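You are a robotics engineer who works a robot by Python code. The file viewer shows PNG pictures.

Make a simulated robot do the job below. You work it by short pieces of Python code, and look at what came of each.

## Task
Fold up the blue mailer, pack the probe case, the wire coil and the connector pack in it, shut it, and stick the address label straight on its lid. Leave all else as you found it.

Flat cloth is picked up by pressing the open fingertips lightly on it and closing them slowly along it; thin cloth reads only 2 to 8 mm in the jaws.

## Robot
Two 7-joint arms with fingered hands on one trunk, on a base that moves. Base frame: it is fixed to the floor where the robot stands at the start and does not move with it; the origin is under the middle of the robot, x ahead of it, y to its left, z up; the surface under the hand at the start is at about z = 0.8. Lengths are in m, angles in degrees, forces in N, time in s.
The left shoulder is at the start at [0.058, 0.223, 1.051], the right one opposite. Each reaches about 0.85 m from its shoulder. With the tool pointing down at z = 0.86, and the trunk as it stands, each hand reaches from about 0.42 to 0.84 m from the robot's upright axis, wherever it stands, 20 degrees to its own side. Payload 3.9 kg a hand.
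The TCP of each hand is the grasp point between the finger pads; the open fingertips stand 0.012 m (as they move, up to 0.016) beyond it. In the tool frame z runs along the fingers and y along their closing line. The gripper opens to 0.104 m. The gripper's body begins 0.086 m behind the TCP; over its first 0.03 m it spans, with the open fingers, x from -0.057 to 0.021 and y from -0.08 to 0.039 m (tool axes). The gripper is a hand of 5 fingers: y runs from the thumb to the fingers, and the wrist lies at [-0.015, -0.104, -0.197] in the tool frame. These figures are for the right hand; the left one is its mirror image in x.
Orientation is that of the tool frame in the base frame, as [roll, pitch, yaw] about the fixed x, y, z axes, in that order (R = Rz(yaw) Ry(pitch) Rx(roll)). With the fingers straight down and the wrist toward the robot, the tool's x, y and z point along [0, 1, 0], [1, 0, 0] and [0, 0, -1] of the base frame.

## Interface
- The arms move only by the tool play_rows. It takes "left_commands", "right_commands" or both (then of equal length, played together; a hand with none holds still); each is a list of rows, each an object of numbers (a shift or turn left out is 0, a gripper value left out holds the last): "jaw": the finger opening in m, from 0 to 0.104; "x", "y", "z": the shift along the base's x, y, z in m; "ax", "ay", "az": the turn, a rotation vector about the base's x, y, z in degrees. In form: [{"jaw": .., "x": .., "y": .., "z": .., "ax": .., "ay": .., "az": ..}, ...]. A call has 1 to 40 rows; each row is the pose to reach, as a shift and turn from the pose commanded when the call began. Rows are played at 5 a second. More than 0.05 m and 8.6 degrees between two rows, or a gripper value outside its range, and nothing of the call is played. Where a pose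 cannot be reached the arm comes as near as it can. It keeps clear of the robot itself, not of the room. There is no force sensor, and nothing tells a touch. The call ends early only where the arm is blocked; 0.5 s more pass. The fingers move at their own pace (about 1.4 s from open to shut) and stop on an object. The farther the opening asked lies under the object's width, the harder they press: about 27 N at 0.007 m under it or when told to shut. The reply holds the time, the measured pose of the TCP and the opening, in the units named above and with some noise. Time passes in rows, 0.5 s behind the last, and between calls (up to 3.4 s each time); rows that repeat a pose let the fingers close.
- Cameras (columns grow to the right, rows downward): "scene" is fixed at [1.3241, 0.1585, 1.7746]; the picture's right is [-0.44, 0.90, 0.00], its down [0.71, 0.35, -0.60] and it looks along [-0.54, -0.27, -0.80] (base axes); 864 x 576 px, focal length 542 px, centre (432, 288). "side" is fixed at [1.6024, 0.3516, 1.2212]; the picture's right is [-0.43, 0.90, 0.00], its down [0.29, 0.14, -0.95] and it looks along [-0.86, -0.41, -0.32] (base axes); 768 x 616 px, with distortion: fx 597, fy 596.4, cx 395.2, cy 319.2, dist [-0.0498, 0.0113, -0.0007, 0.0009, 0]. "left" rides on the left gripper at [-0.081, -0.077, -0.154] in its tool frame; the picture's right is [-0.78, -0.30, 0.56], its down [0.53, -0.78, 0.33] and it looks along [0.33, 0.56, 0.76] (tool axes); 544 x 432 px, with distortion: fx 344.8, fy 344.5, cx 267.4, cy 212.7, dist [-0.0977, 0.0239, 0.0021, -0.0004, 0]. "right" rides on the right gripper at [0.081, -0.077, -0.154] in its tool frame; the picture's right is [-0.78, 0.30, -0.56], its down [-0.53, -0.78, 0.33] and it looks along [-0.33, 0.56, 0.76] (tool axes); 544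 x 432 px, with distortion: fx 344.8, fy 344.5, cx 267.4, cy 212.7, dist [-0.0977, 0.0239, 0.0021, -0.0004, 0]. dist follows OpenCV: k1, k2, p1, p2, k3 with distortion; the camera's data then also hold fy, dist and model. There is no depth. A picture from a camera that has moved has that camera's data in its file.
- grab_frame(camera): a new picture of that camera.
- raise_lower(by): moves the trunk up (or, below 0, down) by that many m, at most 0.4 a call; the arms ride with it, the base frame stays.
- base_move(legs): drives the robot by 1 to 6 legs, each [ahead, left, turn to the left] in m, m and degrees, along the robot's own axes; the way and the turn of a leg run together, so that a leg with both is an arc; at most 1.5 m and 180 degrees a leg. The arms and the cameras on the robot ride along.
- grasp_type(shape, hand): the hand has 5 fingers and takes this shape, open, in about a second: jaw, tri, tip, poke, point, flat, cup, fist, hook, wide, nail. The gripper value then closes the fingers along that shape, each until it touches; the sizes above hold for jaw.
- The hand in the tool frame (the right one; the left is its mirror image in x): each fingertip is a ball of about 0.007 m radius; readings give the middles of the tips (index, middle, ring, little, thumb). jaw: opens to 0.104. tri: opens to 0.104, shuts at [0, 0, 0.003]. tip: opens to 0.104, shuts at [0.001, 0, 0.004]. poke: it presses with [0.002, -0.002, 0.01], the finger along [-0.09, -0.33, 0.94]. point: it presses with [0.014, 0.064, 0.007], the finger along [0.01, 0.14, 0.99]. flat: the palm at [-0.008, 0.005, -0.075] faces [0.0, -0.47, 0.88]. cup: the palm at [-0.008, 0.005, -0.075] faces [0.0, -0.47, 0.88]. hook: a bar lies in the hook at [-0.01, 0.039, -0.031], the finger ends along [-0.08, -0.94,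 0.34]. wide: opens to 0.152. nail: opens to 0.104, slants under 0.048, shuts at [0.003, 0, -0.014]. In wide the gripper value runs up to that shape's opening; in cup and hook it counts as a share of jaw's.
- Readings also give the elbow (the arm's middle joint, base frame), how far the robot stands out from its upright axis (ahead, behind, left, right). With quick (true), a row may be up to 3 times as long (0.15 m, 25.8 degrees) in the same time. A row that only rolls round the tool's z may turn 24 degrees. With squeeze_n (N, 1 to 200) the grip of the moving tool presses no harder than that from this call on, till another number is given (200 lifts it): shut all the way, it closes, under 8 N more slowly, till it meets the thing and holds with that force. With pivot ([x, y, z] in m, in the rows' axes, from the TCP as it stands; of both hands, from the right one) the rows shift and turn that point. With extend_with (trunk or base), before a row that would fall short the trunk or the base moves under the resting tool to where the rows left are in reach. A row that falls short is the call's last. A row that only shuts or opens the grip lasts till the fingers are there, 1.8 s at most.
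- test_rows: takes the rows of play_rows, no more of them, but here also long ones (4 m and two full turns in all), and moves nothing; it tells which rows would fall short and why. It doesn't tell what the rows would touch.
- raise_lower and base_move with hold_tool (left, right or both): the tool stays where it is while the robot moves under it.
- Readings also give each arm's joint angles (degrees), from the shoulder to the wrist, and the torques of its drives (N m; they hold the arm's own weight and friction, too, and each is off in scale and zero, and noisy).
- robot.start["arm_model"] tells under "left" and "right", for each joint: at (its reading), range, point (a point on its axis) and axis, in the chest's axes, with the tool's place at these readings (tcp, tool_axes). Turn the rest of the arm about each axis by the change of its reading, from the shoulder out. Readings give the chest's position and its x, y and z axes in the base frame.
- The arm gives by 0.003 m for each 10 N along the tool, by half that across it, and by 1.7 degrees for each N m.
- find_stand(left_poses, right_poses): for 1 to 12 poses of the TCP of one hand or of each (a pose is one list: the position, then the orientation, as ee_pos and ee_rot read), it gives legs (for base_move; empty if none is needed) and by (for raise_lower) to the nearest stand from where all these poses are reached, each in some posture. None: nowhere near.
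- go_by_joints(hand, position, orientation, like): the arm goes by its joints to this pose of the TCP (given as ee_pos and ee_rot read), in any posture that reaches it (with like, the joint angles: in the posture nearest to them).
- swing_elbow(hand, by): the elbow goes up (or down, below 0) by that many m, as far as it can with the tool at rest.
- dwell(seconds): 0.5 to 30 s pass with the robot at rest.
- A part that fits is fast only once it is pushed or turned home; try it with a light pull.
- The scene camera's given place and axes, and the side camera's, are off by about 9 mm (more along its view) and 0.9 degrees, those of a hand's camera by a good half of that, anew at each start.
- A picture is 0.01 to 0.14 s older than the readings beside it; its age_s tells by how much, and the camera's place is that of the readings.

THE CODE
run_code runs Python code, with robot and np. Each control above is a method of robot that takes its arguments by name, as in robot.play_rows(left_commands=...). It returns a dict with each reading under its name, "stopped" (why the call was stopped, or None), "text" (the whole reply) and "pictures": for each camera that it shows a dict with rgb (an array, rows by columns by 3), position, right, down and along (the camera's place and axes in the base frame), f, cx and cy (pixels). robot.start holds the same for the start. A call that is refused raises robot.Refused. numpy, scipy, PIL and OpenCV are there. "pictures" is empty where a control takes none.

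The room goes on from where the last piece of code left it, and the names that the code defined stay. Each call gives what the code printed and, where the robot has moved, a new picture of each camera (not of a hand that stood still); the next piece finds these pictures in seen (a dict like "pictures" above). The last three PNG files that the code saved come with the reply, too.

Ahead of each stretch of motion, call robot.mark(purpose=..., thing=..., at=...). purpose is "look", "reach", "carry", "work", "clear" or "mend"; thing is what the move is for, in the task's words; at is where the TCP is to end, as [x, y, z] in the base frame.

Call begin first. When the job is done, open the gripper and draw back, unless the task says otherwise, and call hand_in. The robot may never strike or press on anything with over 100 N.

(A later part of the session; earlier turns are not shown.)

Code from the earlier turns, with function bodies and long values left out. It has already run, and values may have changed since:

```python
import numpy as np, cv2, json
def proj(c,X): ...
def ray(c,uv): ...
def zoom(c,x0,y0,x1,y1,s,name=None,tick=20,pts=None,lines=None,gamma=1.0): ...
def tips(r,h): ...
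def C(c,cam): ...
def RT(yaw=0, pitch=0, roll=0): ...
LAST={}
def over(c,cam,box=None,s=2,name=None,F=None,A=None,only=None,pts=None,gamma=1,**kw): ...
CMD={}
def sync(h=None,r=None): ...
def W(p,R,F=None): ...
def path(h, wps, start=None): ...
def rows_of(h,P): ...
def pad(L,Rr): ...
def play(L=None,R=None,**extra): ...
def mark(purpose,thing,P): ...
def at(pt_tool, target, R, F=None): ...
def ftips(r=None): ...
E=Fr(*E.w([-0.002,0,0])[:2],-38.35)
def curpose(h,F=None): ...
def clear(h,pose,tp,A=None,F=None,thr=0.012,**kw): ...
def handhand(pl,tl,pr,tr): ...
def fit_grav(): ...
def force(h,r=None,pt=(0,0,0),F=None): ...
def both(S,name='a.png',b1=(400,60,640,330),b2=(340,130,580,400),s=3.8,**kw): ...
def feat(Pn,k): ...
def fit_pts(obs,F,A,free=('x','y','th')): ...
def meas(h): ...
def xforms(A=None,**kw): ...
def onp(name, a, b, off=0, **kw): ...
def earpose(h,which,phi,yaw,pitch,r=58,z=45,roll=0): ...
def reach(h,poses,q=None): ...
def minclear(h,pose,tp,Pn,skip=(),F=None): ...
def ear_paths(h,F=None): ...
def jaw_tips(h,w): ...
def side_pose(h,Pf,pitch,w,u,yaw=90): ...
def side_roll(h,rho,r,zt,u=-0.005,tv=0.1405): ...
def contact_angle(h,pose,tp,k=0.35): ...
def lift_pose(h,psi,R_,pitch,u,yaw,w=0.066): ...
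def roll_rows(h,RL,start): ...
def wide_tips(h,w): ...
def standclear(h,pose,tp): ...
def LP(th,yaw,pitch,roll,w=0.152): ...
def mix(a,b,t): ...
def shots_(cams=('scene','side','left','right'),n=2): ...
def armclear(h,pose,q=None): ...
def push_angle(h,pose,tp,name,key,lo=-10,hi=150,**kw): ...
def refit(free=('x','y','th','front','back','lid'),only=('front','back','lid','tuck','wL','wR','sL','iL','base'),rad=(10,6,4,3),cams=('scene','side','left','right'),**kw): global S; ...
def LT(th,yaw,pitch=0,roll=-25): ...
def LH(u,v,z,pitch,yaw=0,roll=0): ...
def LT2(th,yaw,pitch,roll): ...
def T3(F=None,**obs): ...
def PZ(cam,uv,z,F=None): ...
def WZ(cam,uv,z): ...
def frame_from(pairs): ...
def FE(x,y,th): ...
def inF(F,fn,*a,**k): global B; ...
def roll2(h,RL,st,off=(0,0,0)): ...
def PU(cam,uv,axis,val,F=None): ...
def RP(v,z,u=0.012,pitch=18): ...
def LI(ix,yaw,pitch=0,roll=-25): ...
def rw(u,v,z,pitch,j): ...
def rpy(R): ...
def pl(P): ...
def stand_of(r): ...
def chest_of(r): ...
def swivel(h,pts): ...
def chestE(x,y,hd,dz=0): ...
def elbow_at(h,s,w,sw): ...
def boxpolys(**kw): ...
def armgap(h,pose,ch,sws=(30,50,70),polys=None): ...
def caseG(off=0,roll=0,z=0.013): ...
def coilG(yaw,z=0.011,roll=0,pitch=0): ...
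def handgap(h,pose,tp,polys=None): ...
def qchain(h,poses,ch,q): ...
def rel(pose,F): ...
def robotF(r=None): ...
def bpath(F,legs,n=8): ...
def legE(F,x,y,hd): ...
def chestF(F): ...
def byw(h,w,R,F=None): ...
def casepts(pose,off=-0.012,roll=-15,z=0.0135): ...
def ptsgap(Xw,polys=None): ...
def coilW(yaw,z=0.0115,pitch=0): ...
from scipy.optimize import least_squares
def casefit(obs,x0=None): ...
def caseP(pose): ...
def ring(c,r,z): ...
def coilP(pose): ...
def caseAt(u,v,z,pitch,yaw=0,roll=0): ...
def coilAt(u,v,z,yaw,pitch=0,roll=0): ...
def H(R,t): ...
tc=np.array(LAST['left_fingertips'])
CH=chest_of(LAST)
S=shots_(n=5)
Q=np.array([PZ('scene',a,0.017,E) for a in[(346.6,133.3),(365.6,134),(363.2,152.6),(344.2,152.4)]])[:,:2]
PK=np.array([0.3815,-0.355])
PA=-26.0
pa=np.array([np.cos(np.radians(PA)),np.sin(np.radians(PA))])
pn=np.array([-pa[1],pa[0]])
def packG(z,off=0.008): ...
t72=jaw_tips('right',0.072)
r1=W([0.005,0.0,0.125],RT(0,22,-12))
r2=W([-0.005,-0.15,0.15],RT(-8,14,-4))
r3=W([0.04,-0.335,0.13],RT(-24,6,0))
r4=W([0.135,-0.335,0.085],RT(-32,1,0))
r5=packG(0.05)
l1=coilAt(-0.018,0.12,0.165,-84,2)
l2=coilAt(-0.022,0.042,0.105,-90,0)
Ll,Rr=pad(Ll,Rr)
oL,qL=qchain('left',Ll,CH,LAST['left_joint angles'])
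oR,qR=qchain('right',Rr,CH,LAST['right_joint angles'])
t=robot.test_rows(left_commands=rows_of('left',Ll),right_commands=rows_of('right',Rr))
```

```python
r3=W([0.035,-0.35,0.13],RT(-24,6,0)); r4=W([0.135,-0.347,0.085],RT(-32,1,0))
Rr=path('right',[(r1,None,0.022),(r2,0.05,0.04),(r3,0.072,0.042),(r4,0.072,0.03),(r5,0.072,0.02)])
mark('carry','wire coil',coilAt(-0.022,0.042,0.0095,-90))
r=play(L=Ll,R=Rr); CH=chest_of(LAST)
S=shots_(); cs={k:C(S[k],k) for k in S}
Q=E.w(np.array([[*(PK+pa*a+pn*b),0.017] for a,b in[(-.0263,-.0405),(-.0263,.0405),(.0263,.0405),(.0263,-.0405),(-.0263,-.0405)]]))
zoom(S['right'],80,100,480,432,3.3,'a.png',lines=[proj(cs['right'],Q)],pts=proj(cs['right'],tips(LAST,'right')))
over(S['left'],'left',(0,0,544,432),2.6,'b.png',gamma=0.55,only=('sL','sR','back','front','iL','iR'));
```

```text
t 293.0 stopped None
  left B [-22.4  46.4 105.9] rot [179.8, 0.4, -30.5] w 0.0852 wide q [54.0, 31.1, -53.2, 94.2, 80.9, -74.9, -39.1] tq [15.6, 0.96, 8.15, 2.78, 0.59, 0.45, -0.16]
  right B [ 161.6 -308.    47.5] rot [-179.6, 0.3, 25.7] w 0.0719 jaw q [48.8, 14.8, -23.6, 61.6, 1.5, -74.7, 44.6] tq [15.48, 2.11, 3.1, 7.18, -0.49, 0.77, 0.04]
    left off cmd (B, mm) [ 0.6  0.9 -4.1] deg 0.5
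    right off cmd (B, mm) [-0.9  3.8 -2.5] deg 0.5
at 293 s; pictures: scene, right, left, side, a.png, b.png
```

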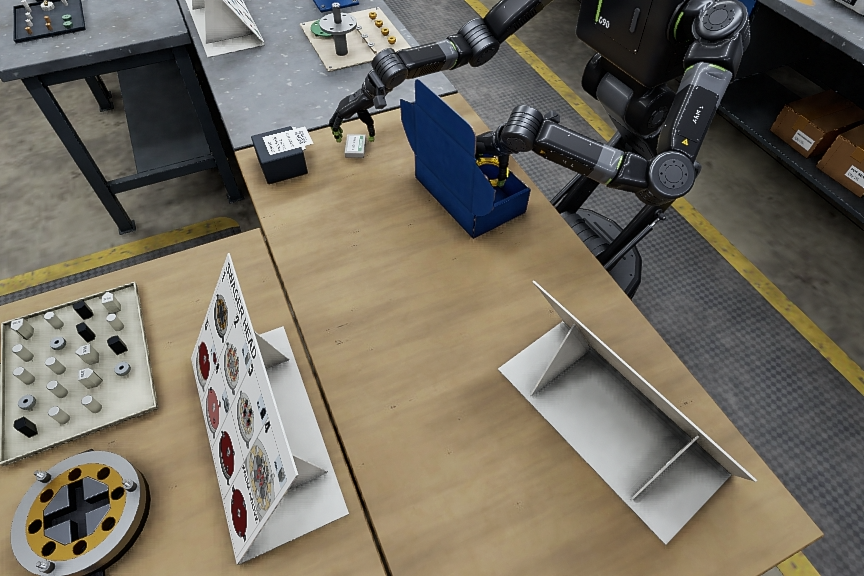

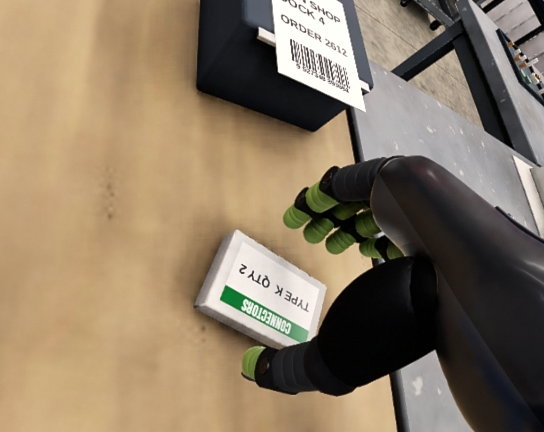

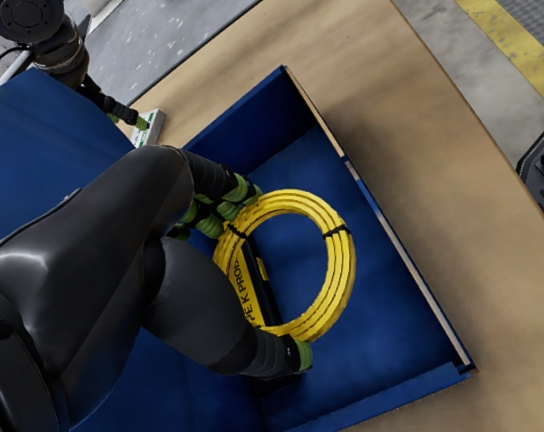

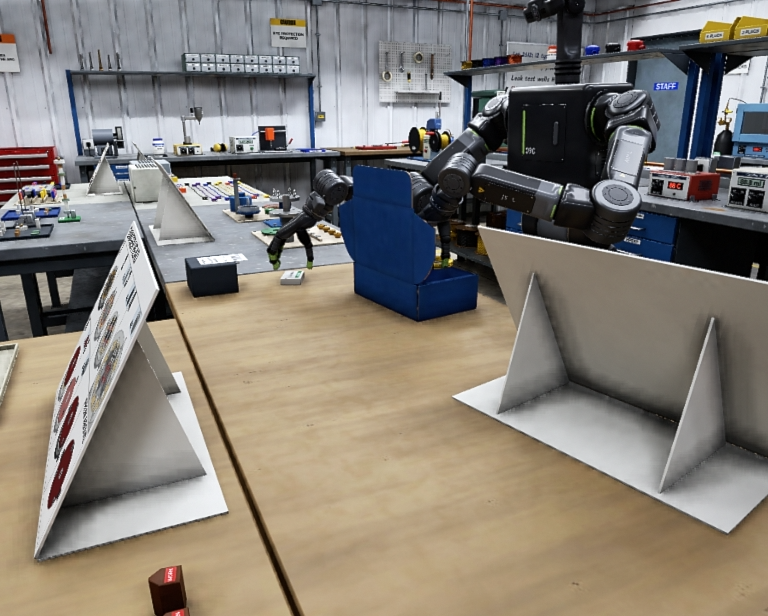

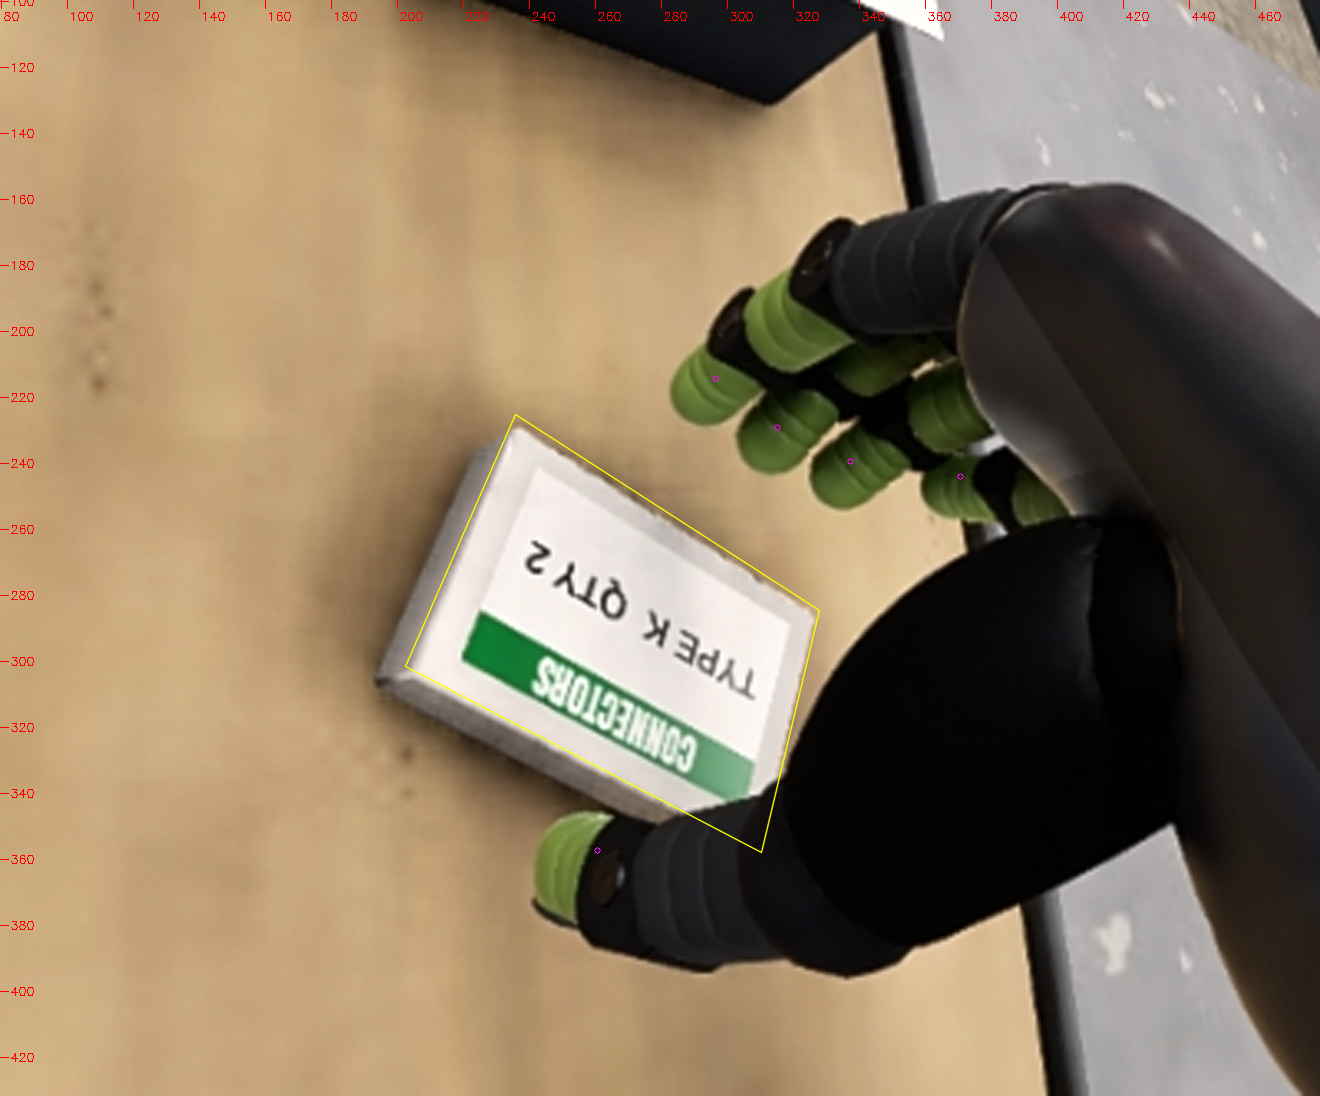

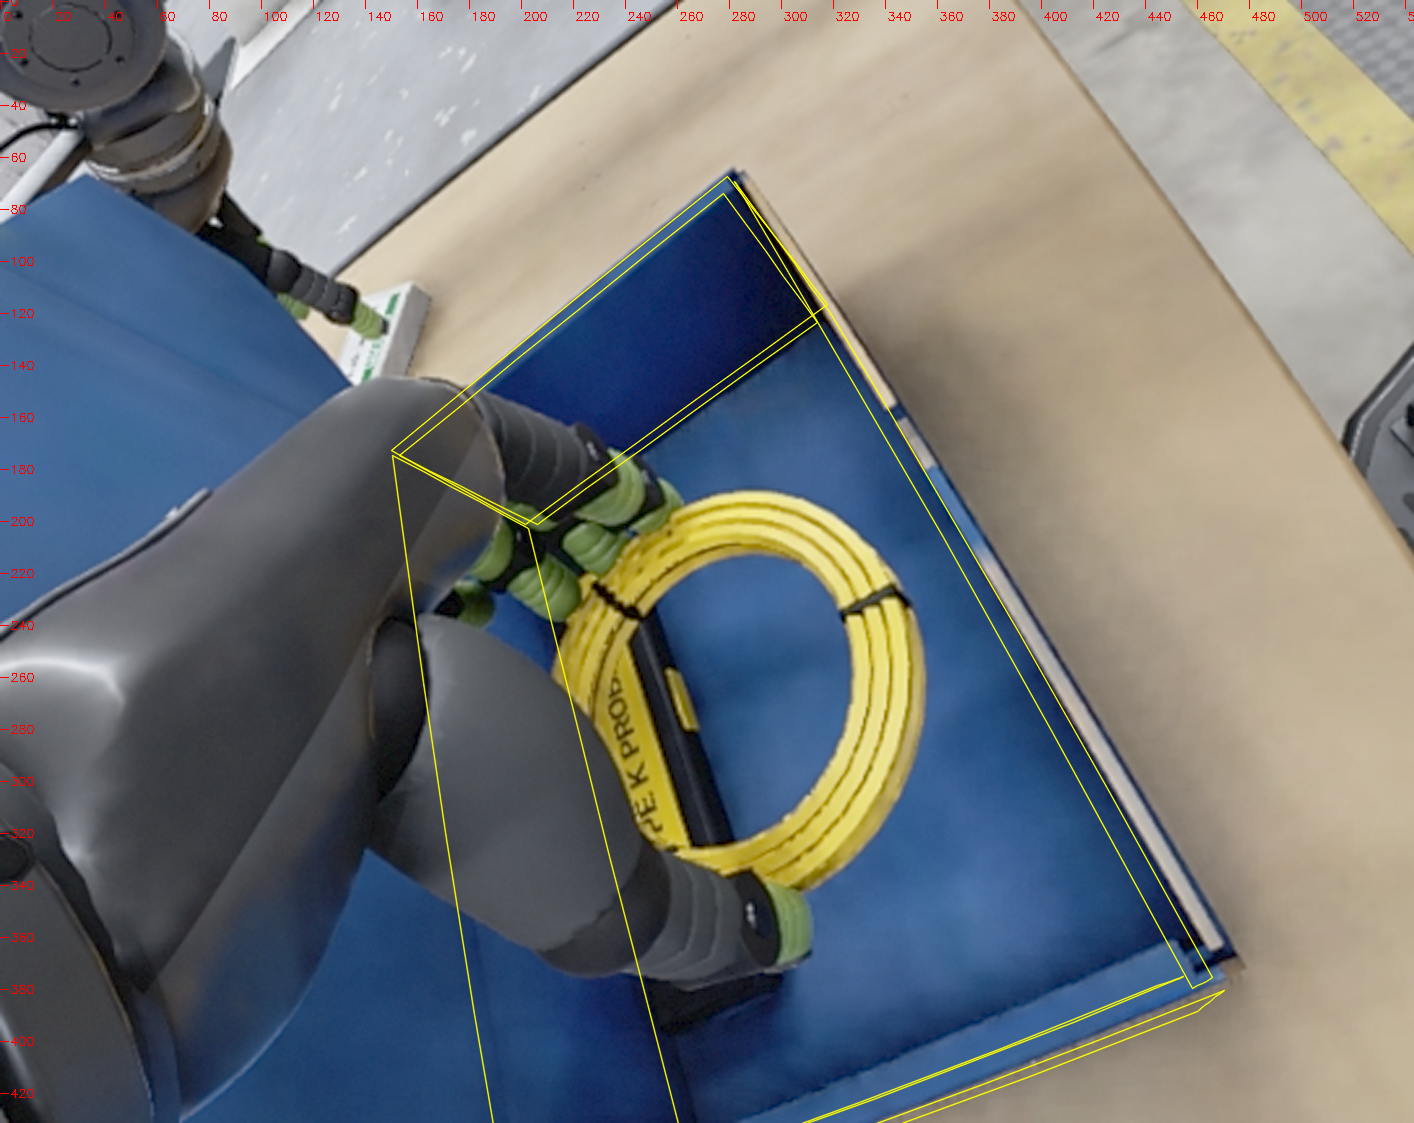

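```python
print('case front',PZ('left',(281.5,324),0.0026),PZ('left',(257,246),0.0026),PZ('left',(301,376),0.0026))
print('front wall top',PZ('left',(440,320),0.078),PZ('left',(380,222),0.078),' left rim inner',PZ('left',(450,361),0.080),PZ('left',(300,425),0.080),'right foot',PZ('left',(313,123),0.0026),PZ('left',(255,166),0.0026))
# coil circle in the tool frame from its outline
pl_=meas('left')
out=np.array([(287,188.5),(320,197),(345,225),(355.5,265),(347,303),(325,331),(211.5,258),(225,222),(260,194.5)])
def f(x):
    o=[]
    for uv in out:
        d=ray(cs['left'],[uv])[0]@pl_[1]; c0=(np.array(cs['left']['position'])-pl_[0])@pl_[1]
        o.append(max(np.hypot(*((c0+d*(z-c0[2])/d[2])[:2]-x[:2]))*-1 for z in(x[3]-0.004,x[3]+0.004))*-1-x[2])
    return o
s=least_squares(lambda x:f(np.r_[x,0.005]),[0,0.003,0.046]); print(np.round(s.x*1000,1),np.round(s.fun*1000,1))
```

```text
case front [31.8 42.2  2.6] [ 30.7 -37.4   2.6] [29.8 86.8  2.6]
front wall top [-89.  101.4  78. ] [-87.3  40.2  78. ]  left rim inner [-84.  119.6  80. ] [  1.  121.2  80. ] right foot [ -74.6 -127.3    2.6] [   2.6 -125.7    2.6]
[-2.8  5.3 47.1] [-0.5  0.2 -0.4  0.3  0.5 -0.4 -0.9  1.5 -0.2]
at 293 s; pictures: none, as the robot has not moved
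```

```python
sync(); KT=np.array([-0.0028,0.0053,0.005])
P=coilAt(-0.024,0.038,0.0097,-90); Pa=coilAt(-0.024,0.038,0.03,-90)
print(clear('left',P,jaw_tips('left',0.102),thr=0.02))
Ll=path('left',[(Pa,None,0.02),(P,None,0.007),(P,None,0.01),(P,0.102,0.01),(P,0.102,0.01)])
g=packG(0.0128); g=(g[0]+E.R@np.array([*(-pa*0.001),0]),g[1])
Rr=path('right',[(packG(0.024),0.068,0.008),(g,0.068,0.004),(g,0.068,0.01),(g,0.068,0.01),(g,0.0,0.01),(g,0.0,0.01)])
print(len(Ll),len(Rr))
r=play(L=Ll,R=Rr); ftips(); print(force('left'),force('right'))
S=shots_(); cs={k:C(S[k],k) for k in S}
zoom(S['left'],100,60,544,432,3,'a.png',gamma=0.6); zoom(S['right'],130,0,480,432,3,'b.png');
```

```text
base:midT:-0 efL:th:17 iL:th:14 table:midT:3
10 10
t 297.2 stopped None
  left B [-21.6  45.7  16.4] rot [-179.7, 0.3, -31.2] w 0.1041 wide q [47.9, 28.8, -56.9, 85.6, 77.9, -66.8, -48.4] tq [14.69, 1.48, 7.54, 3.44, 0.54, 0.37, -0.2]
  right B [ 161.4 -314.1   14.3] rot [-179.6, 0.0, 25.7] w 0.04 jaw q [47.7, 14.2, -23.7, 57.1, 0.9, -69.1, 45.4] tq [15.86, 2.8, 2.84, 7.24, -0.43, 0.77, 0.02]
    left off cmd (B, mm) [-0.4  2.4  1.7] deg 0.6
    right off cmd (B, mm) [-0.3 -2.9  1.5] deg 0.4
  left tips B: ix [-28.1 -11.6  12.7] mid [-11.5 -12.3  11.7] th [-20.6 104.5  15.3] tool ix/th [-0.006, 0.0574, 0.0034] [0.0006, -0.0588, 0.0014]
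  right tips B: ix [ 187.4 -324.2   10.8] mid [ 179.8 -338.7    9.9] th [ 135.3 -296.3   11.7] tool ix/th [0.0059, 0.0273, 0.0033] [0.0004, -0.0315, 0.0028]
(array([ 0.2,  0. , -0.6]), 0.8) (array([ 0.8,  0.1, -2.1]), 2.2)
at 297 s; pictures: scene, right, left, side, a.png, b.png
```

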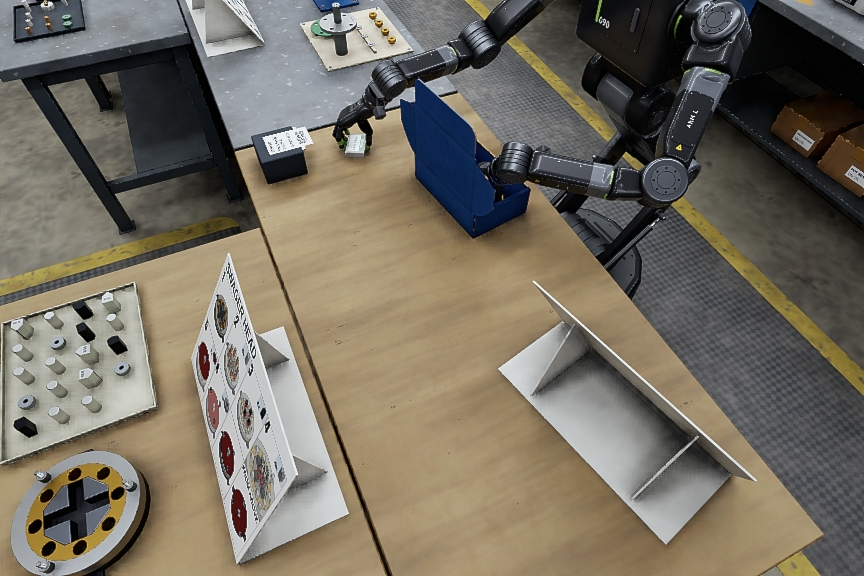

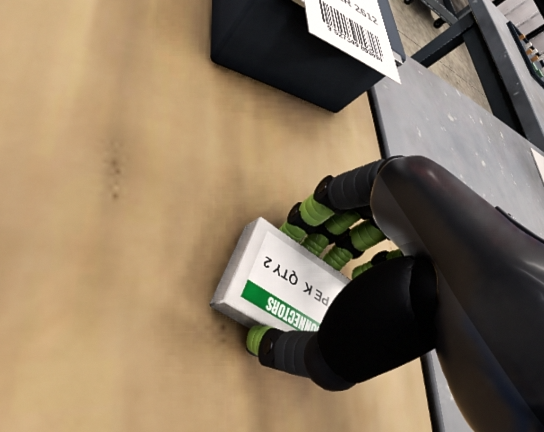

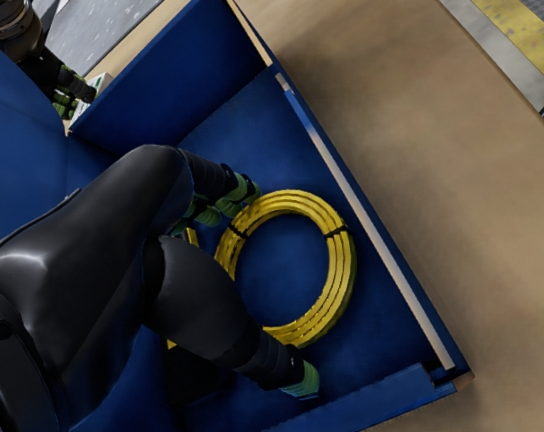

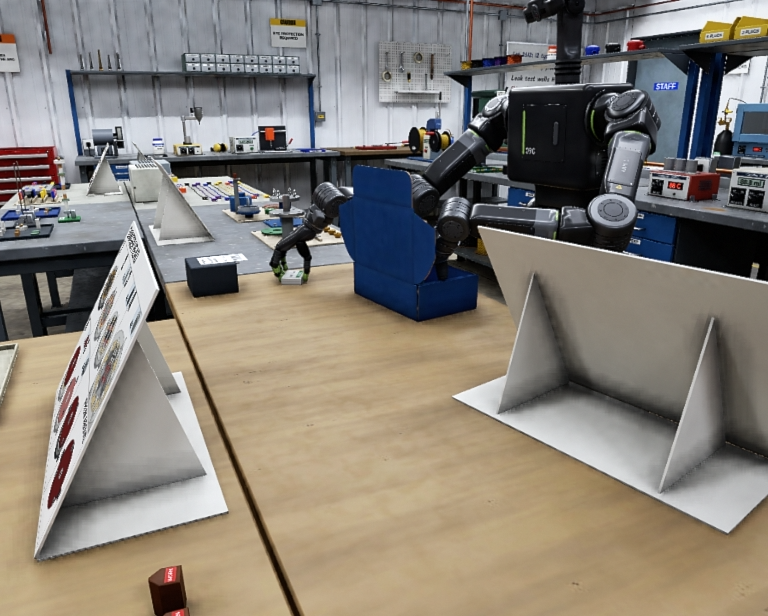

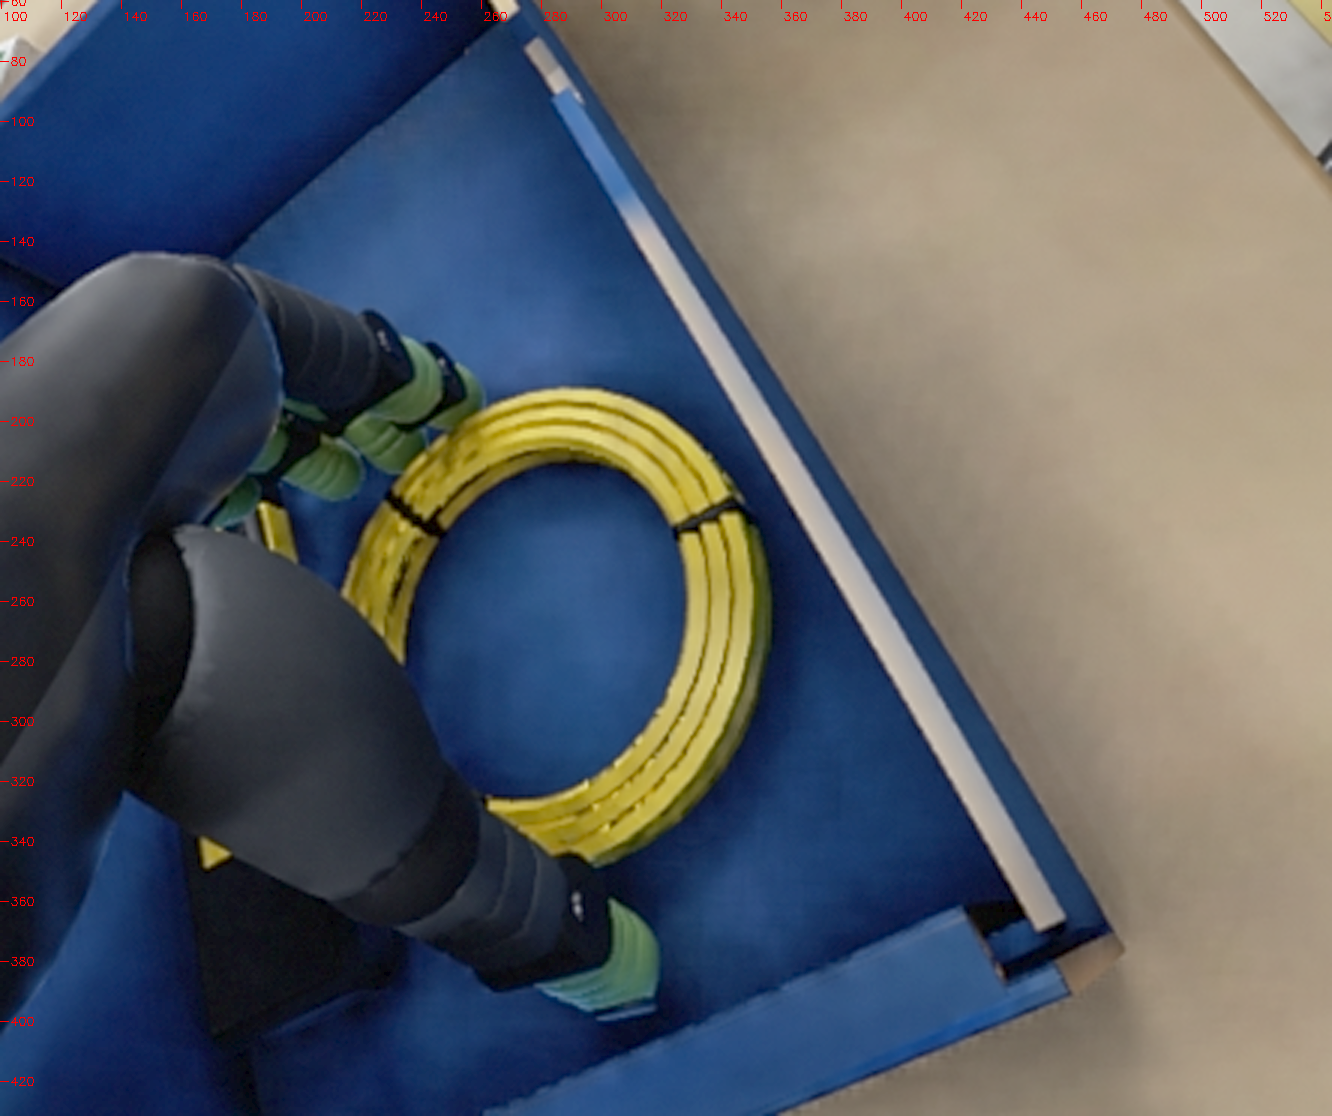

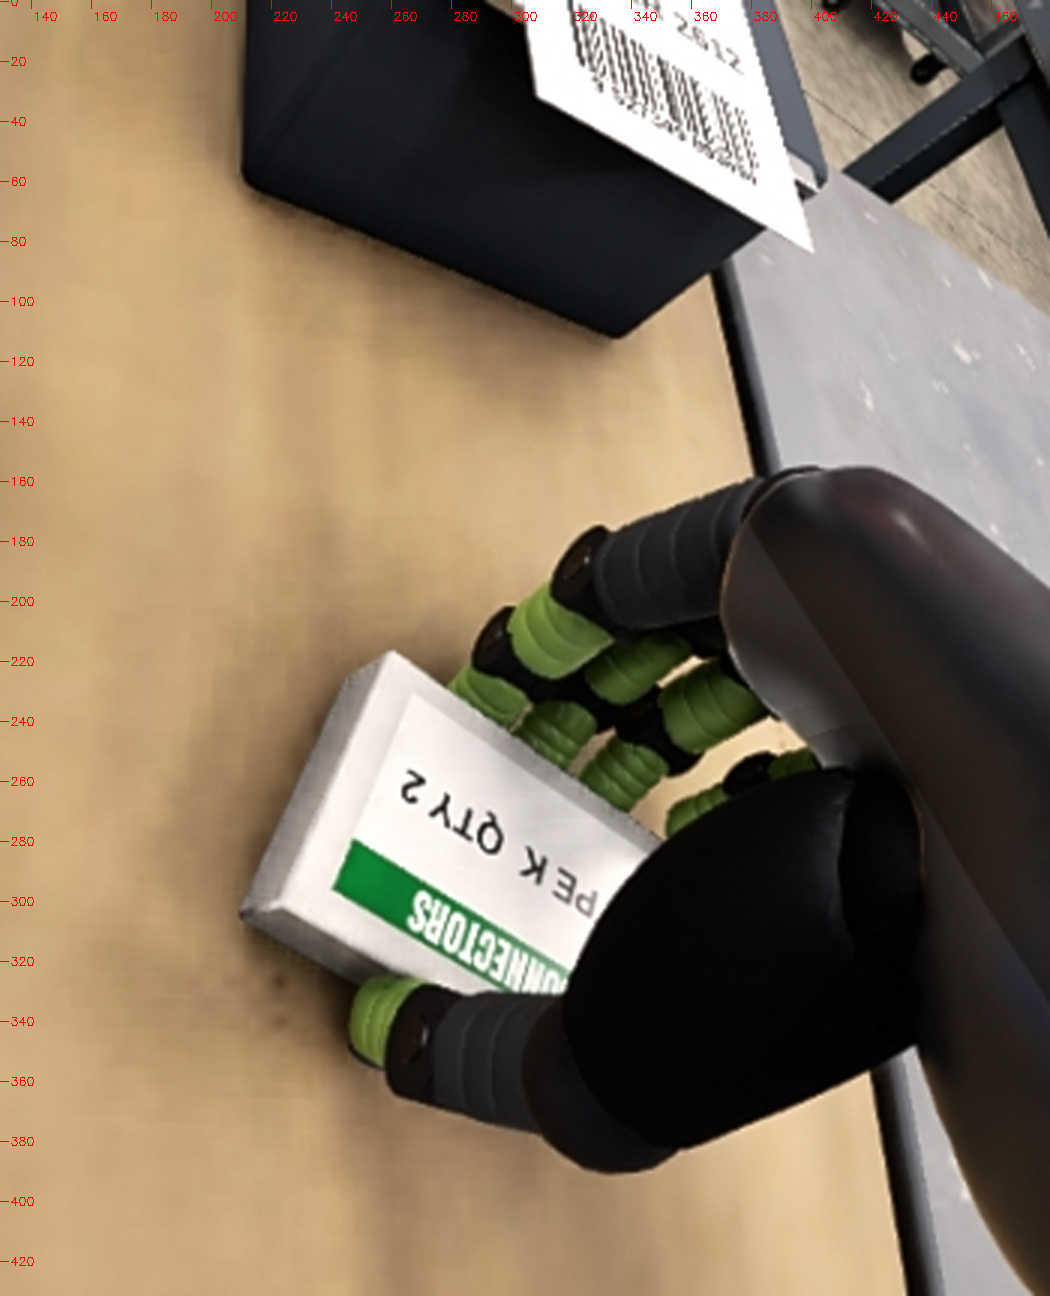

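```python
tpk=np.array(LAST['right_fingertips']); g=meas('right'); PT=((E.w([*PK,0.0085])-g[0])@g[1]); print(PT); PT[1]=-0.002
def packP(pose): return pose[0]+(PT+np.array([[a,b,c] for a in(-.0405,0,.0405) for b in(-.026,.026) for c in(-.0085,.0085)]))@pose[1].T
def packAt(u,v,z,yaw=0,pitch=0): return at(PT,[u,v,z],RT(yaw,pitch))
r1=packG(0.05); r2=W([0.13,-0.345,0.095],RT(-32,2,0)); r3=W([0.03,-0.345,0.135],RT(-22,6,0)); r4=packAt(-0.021,-0.17,0.135,-6,6); r5=packAt(-0.021,-0.072,0.115,0,2)
Rr=path('right',[(r1,None,0.013),(r2,None,0.03),(r3,None,0.035),(r4,None,0.04),(r5,None,0.03)])
HV={'left':1,'right':-1}
def wingP(h,gam,rho=0.052,off=0.0083,z=0.176,phi=0,roll=80,w=0.06):
    s=HV[h]; gm=np.radians(gam); du=-rho*np.sin(gm)+off*np.cos(gm); dv=rho*np.cos(gm)+off*np.sin(gm)
    return at(jaw_tips(h,w)[1],[0.081+du,s*(0.120+dv),z],RT(s*phi,0,-s*roll))
p0=curpose('left')
l1=W([p0[0][0],p0[0][1]-0.003,0.04],p0[1]); l2=W([-0.02,0.05,0.125],RT(-85,0,0)); l3=W([0.0,0.19,0.19],RT(-45,15,-35)); l4=wingP('left',0,rho=0.10,off=0.0)
Ll=path('left',[(l1,None,0.012),(l2,None,0.03),(l3,0.06,0.035,8),(l4,0.06,0.03,8)])
Ll,Rr=pad(Ll,Rr)
oL,qL=qchain('left',Ll,CH,LAST['left_joint angles']); oR,qR=qchain('right',Rr,CH,LAST['right_joint angles'])
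for a,b,x,y in zip(Ll,Rr,oL,oR): print(handgap('left',a,jaw_tips('left',a[2] or 0.104)),armgap('left',a,CH),x,'|',handgap('right',b,tpk)[1],armgap('right',b,CH)[::2],ptsgap(packP(b))[1],y,handhand(a,tc,b,tpk))
print(np.round(qL),np.round(qR))
for roll,p0_,p1 in[(80,0,25),(65,0,25),(80,10,35)]:
    PP=[wingP('left',gm,phi=p0_+(p1-p0_)*min(1,gm/60),roll=roll) for gm in range(0,150,20)]
    o,q=qchain('left',PP,CH,qL); print(roll,o,np.round(q),[armgap('left',a,CH)[0] for a in PP[::3]])
```

```text
[-0.00544575 -0.00028007  0.0058021 ]
['wrist:286', 'th:22'] (499, 267, 37, 131) (0, 48, 59) | wrist:31 (583, 31) 153 (0, 38, 30) Llit-Rcam:223
['wrist:288', 'th:23'] (496, 269, 37, 131) (0, 49, 60) | cam:34 (579, 34) 146 (0, 39, 31) Llit-Rcam:224
['wrist:291', 'th:24'] (493, 271, 38, 131) (0, 49, 61) | cam:35 (576, 39) 140 (0, 40, 32) Llit-Rcam:225
['wrist:297', 'th:21'] (481, 276, 46, 133) (0, 48, 63) | cam:28 (561, 57) 136 (0, 39, 34) Lring-Rcam:224
['wrist:303', 'thT:22'] (470, 281, 49, 136) (0, 47, 64) | cam:30 (546, 77) 133 (0, 37, 36) Lmid-Rcam:223
['wrist:310', 'thT:42'] (460, 287, 56, 139) (0, 46, 65) | cam:40 (532, 97) 131 (0, 35, 39) Lmid-Rcam:222
['wrist:284', 'lit:35'] (459, 276, 69, 143) (0, 47, 66) | cam:46 (502, 117) 121 (0, 33, 43) Lmid-Rcam:228
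['wrist:261', 'lit:28'] (457, 261, 88, 146) (0, 47, 66) | cam:66 (472, 139) 118 (0, 32, 48) Lmid-Rcam:243
['wrist:240', 'lit:22'] (457, 240, 107, 151) (0, 47, 66) | cam:93 (443, 164) 122 (0, 33, 53) Lmid-Rcam:265
['wrist:222', 'lit:17'] (456, 222, 119, 156) (0, 47, 66) | cam:122 (414, 190) 131 (0, 34, 59) LixT-Rcam:292
['wrist:208', 'lit:15'] (456, 208, 135, 161) (0, 47, 65) | palm:113 (397, 186) 99 (0, 32, 62) LixT-Rcam:282
['wrist:197', 'lit:14'] (456, 197, 152, 167) (0, 47, 65) | ix:84 (381, 185) 69 (0, 29, 64) LixT-Rcam:275
['wrist:190', 'ring:13'] (456, 190, 172, 173) (0, 47, 64) | ix:56 (368, 184) 54 (0, 26, 67) LixT-Rcam:271
['wrist:187', 'ring:14'] (456, 187, 191, 180) (0, 47, 63) | ix:44 (358, 182) 53 (0, 24, 69) LixT-Rcam:270
['wrist:176', 'mid:10'] (464, 176, 195, 182) (0, 49, 59) | mid:45 (350, 183) 45 (0, 22, 71) LixT-Rcam:265
['wrist:168', 'mid:7'] (470, 168, 200, 179) (0, 51, 55) | thT:44 (357, 175) 42 (0, 24, 74) LixT-Rcam:259
['ring_:160', 'mid:9'] (475, 162, 204, 173) (0, 52, 50) | thT:42 (365, 169) 38 (0, 25, 77) LthT-Rcam:246
['ring_:152', 'mid:12'] (479, 157, 209, 166) (0, 53, 45) | ringT:42 (375, 165) 32 (0, 28, 79) LthT-Rcam:227
['ring_:146', 'ixT:13'] (481, 154, 213, 159) (0, 54, 41) | mid:42 (385, 161) 33 (0, 30, 81) LthT-Rcam:209
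['ring_:141', 'ixT:15'] (482, 153, 217, 151) (0, 54, 36) | mid:42 (385, 161) 33 (0, 30, 83) LthT-Rcam:211
['palm:136', 'ixT:22'] (482, 153, 220, 142) (0, 54, 32) | mid:42 (385, 161) 33 (0, 30, 84) LthT-Rcam:213
[ 16.  32.   5.  90. 100. -59.  18.] [ 76.  31. -90. 114.  35. -82.  84.]
80 [(0, 51, 29), (0, 40, 30), (0, 30, 29), (0, 23, 20), (0, 21, 18), (0, 20, 16), (0, 21, 14), (0, 23, 13)] [  1.  11. -10. 121.  27. -36.  70.] [473, 353, 345]
65 [(0, 45, 38), (0, 34, 41), (0, 25, 38), (0, 18, 28), (0, 16, 26), (0, 16, 23), (0, 16, 21), (0, 18, 20)] [  9.  17. -16. 126.  15. -56.  80.] [450, 331, 324]
80 [(0, 43, 31), (0, 33, 30), (0, 25, 21), (0, 19, 9), (0, 18, 8), (0, 18, 7), (0, 19, 6), (0, 21, 6)] [ -1.   6. -15. 123.   0. -36.  88.] [438, 337, 335]
at 297 s; pictures: none, as the robot has not moved
```

```python
l3=W([-0.03,0.205,0.19],RT(-45,15,-35)); l4=wingP('left',0,rho=0.115,off=0.004)
Ll=path('left',[(l1,None,0.012),(l2,None,0.03),(l3,0.06,0.04,8),(l4,0.06,0.03,8)])
gg=[int(handgap('left',a,jaw_tips('left',a[2] or 0.104))[1].split(':')[1]) for a in Ll]; print(gg); assert min(gg)>18
mark('carry','connector pack',packAt(-0.021,-0.070,0.011))
r=play(L=Ll,R=Rr); CH=chest_of(LAST); print(LAST['right_fingertips'])
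F2,A2=refit(free=('x','y','th'),only=('sL','sR','back','lid','wL','wR','tuck','front'),rad=(8,6,4,3))
cs={k:C(S[k],k) for k in S}
over(S['right'],'right',(0,0,544,432),2.6,'a.png',F=F2,gamma=0.6,only=('sL','sR','back','front','iL','iR'))
over(S['left'],'left',(0,0,544,432),2.6,'b.png',F=F2,gamma=0.6,only=('sL','sR','back','front','lid','wL','wR','tuck'));
```

```text
[22, 23, 24, 21, 22, 42, 39, 35, 33, 32, 34, 37, 40, 47, 38, 32, 30, 30, 28, 30, 37]
t 302.6 stopped None
  left B [ 49.1 238.4 189.4] rot [178.8, 79.8, 57.8] w 0.0607 wide q [19.5, 49.6, -15.4, 85.8, 128.0, -44.4, 4.5] tq [10.88, 10.46, 7.66, 3.63, 0.76, 0.16, -0.28]
  right B [-19.2 -69.5 123.9] rot [177.7, -0.2, 59.1] w 0.039 jaw q [36.5, 13.4, -43.0, 114.6, 7.0, -99.8, 43.7] tq [11.38, -1.82, 4.21, 5.19, -0.59, 0.96, 0.05]
    left off cmd (B, mm) [1.3 1.6 1.7] deg 0.4
    right off cmd (B, mm) [ 0.  -2.9  3. ] deg 0.4
[[0.0059, 0.0273, 0.0033], [-0.0114, 0.0279, 0.004], [-0.0275, 0.0268, 0.0001], [-0.0428, 0.0248, -0.0123], [0.0014, -0.0308, 0.0028]]
fit {'x': np.float64(0.3618), 'y': np.float64(-0.2065), 'th': np.float64(-29.8613)} n 286 med 0.67
E [ 0.1798 -0.0612] 8.5 shift in B [-2.9 -0.5] 0.9
at 303 s; pictures: scene, right, left, side, a.png, b.png
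```

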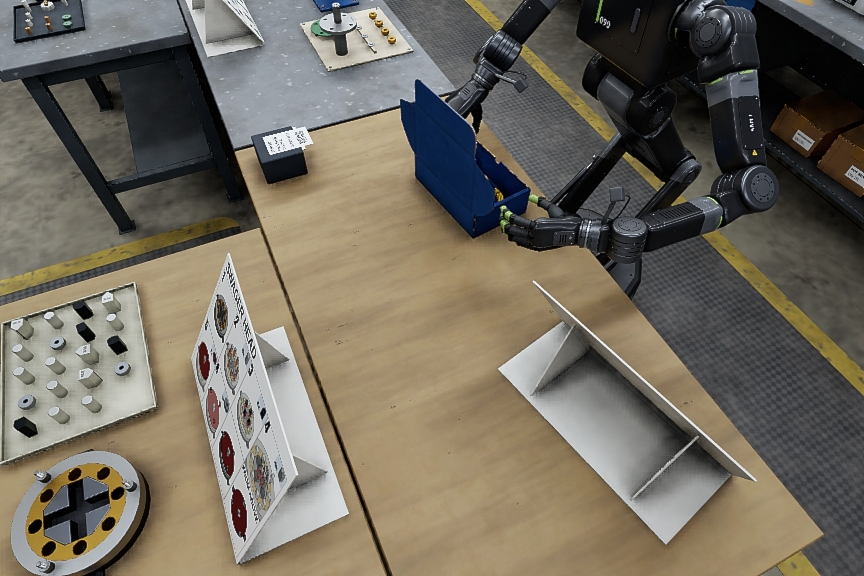

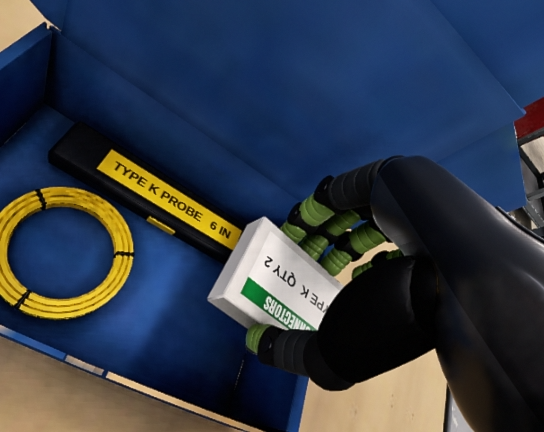

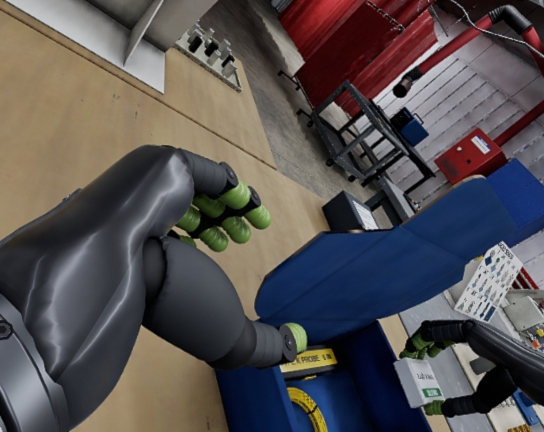

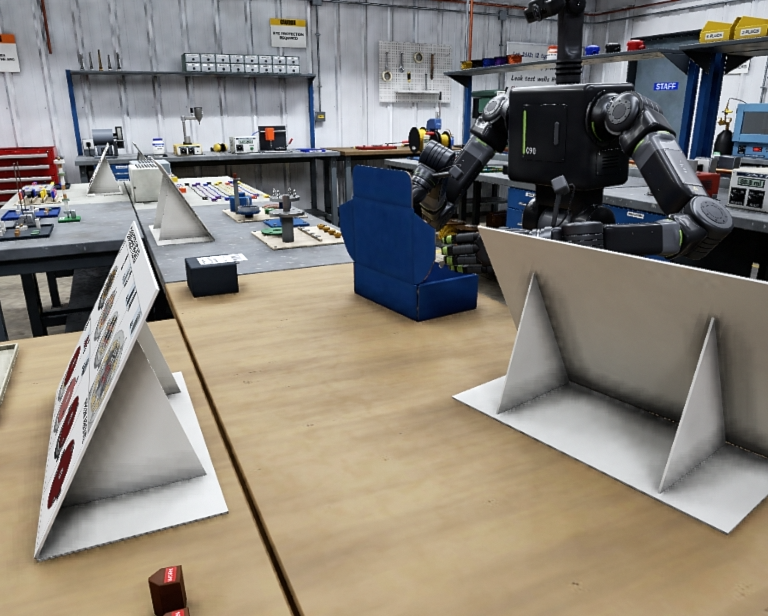

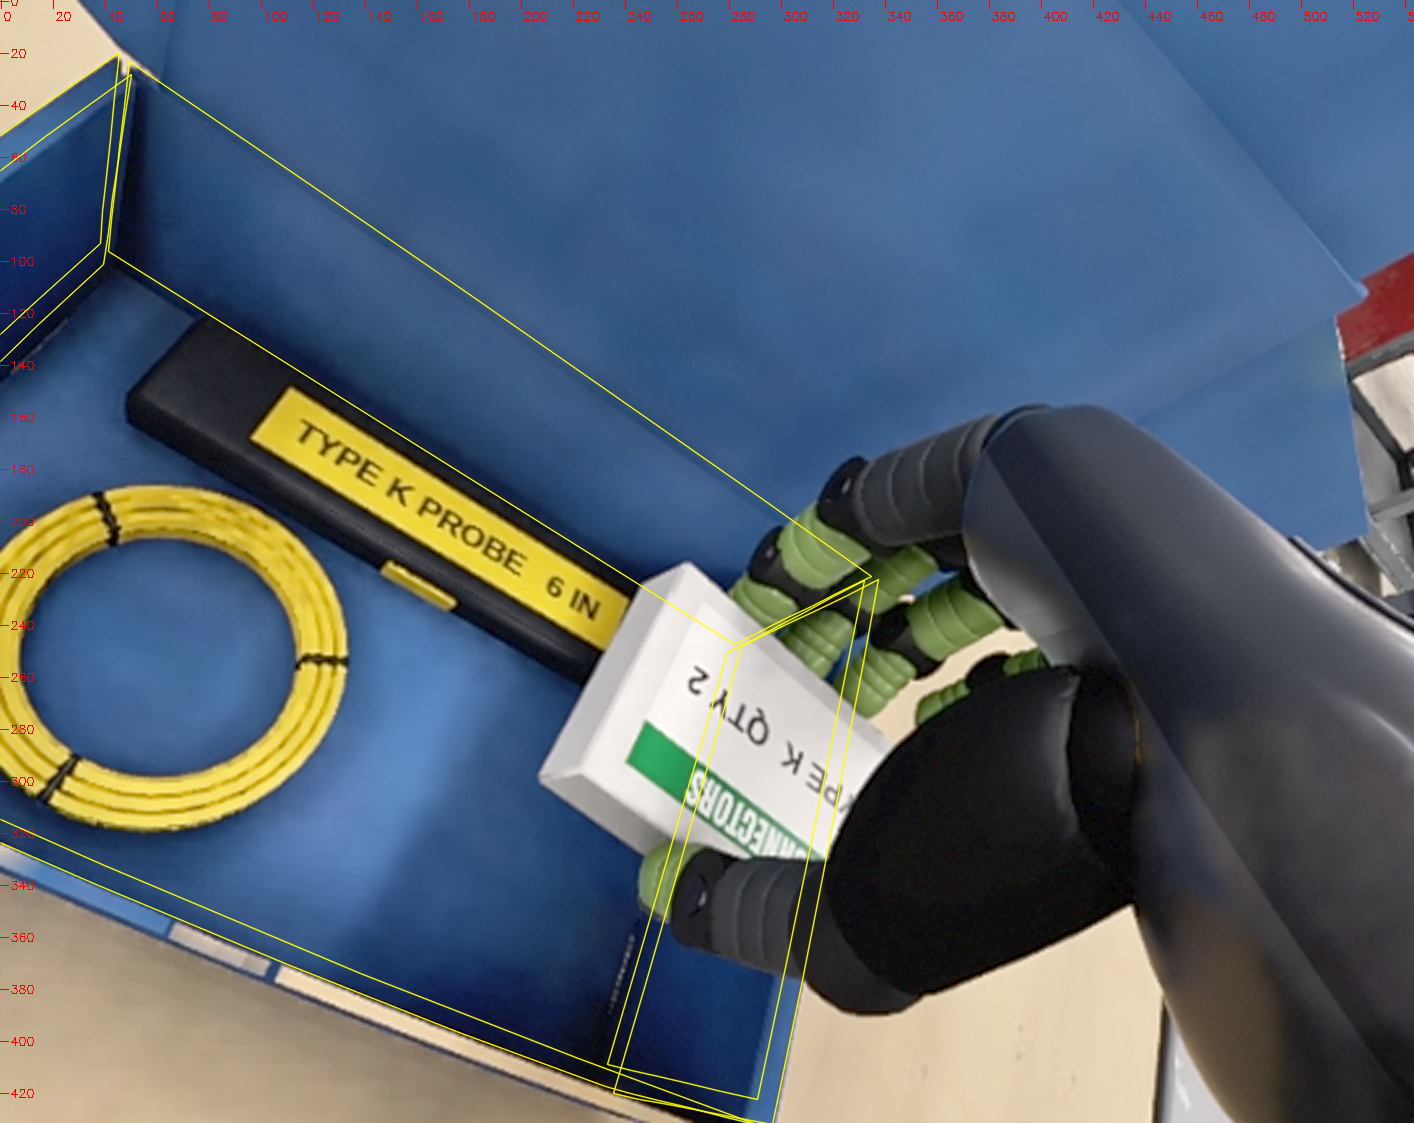

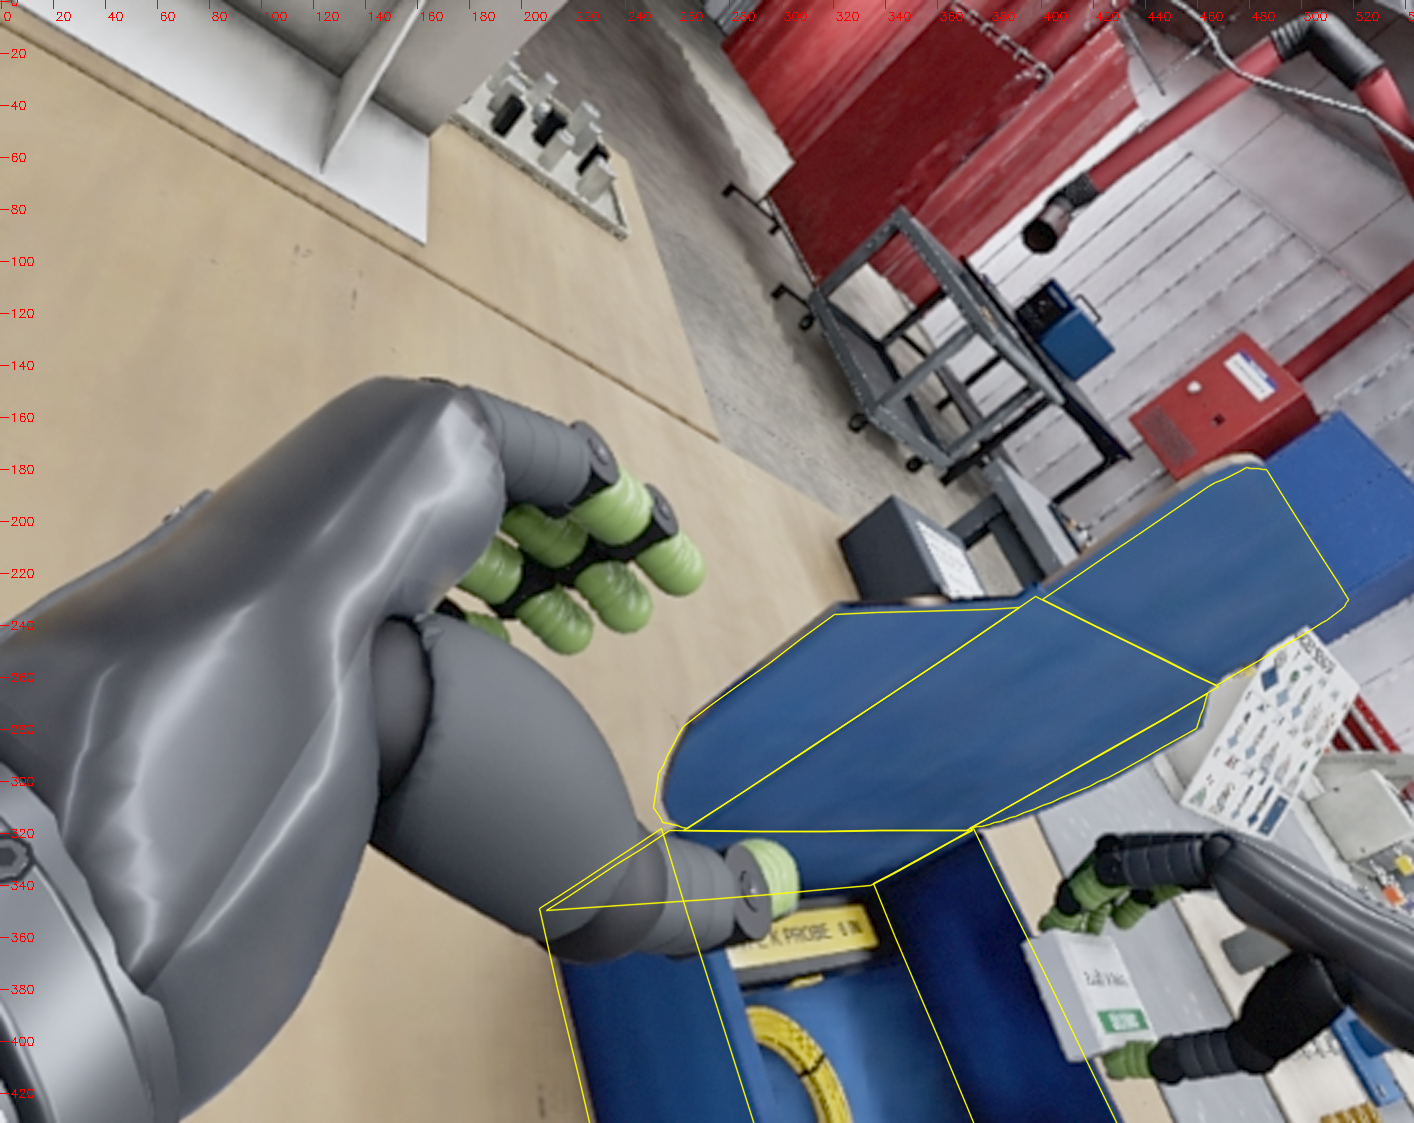

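```python
B=F2; sync('right')
print(PZ('right',(133,255),0.008),PZ('right',(200,248),0.0026),PZ('right',(240,370),0.0026))
P=packAt(-0.019,-0.066,0.0118); Pa=packAt(-0.019,-0.066,0.035); Pb=packAt(-0.019,-0.066,0.085,0,1)
print(clear('right',P,jaw_tips('right',0.058),thr=0.02))
Rr=path('right',[(Pb,None,0.018),(Pa,None,0.018),(P,None,0.006),(P,None,0.01),(P,0.058,0.01),(P,0.058,0.01),(Pa,None,0.012),(packAt(-0.019,-0.06,0.11,0,4),None,0.028)])
r=play(R=Rr); CH=chest_of(LAST)
S=shots_(); cs={k:C(S[k],k) for k in S}
over(S['right'],'right',(0,0,544,432),2.6,'a.png',gamma=0.6,only=('sL','sR','back','front'));
```

```text
[-2.3 -1.1  8. ] [ 33.8 -48.8   2.6] [ -45.8 -121.6    2.6]
base:ixT:4 front:th:14 efR:lit:19 ebR:lit:12 sR:lit:14 rimR:lit:8 iR:lit:8 table:ixT:7
t 307.4 stopped None
  left B [ 56.1 238.2 189. ] rot [179.8, 79.8, 58.8] w 0.0607 wide q [19.5, 49.6, -15.6, 85.7, 127.9, -44.3, 4.7] tq [10.36, 10.06, 7.87, 3.75, 0.79, 0.18, -0.27]
  right B [-16.1 -56.5 115.4] rot [176.3, 0.2, 60.0] w 0.0599 jaw q [36.0, 12.9, -45.3, 113.6, 4.8, -97.4, 44.6] tq [11.38, -2.22, 3.68, 5.24, -0.66, 0.73, 0.1]
    right off cmd (B, mm) [ 1.3 -1.9 -0.5] deg 0.4
at 307 s; pictures: scene, right, side, a.png
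```

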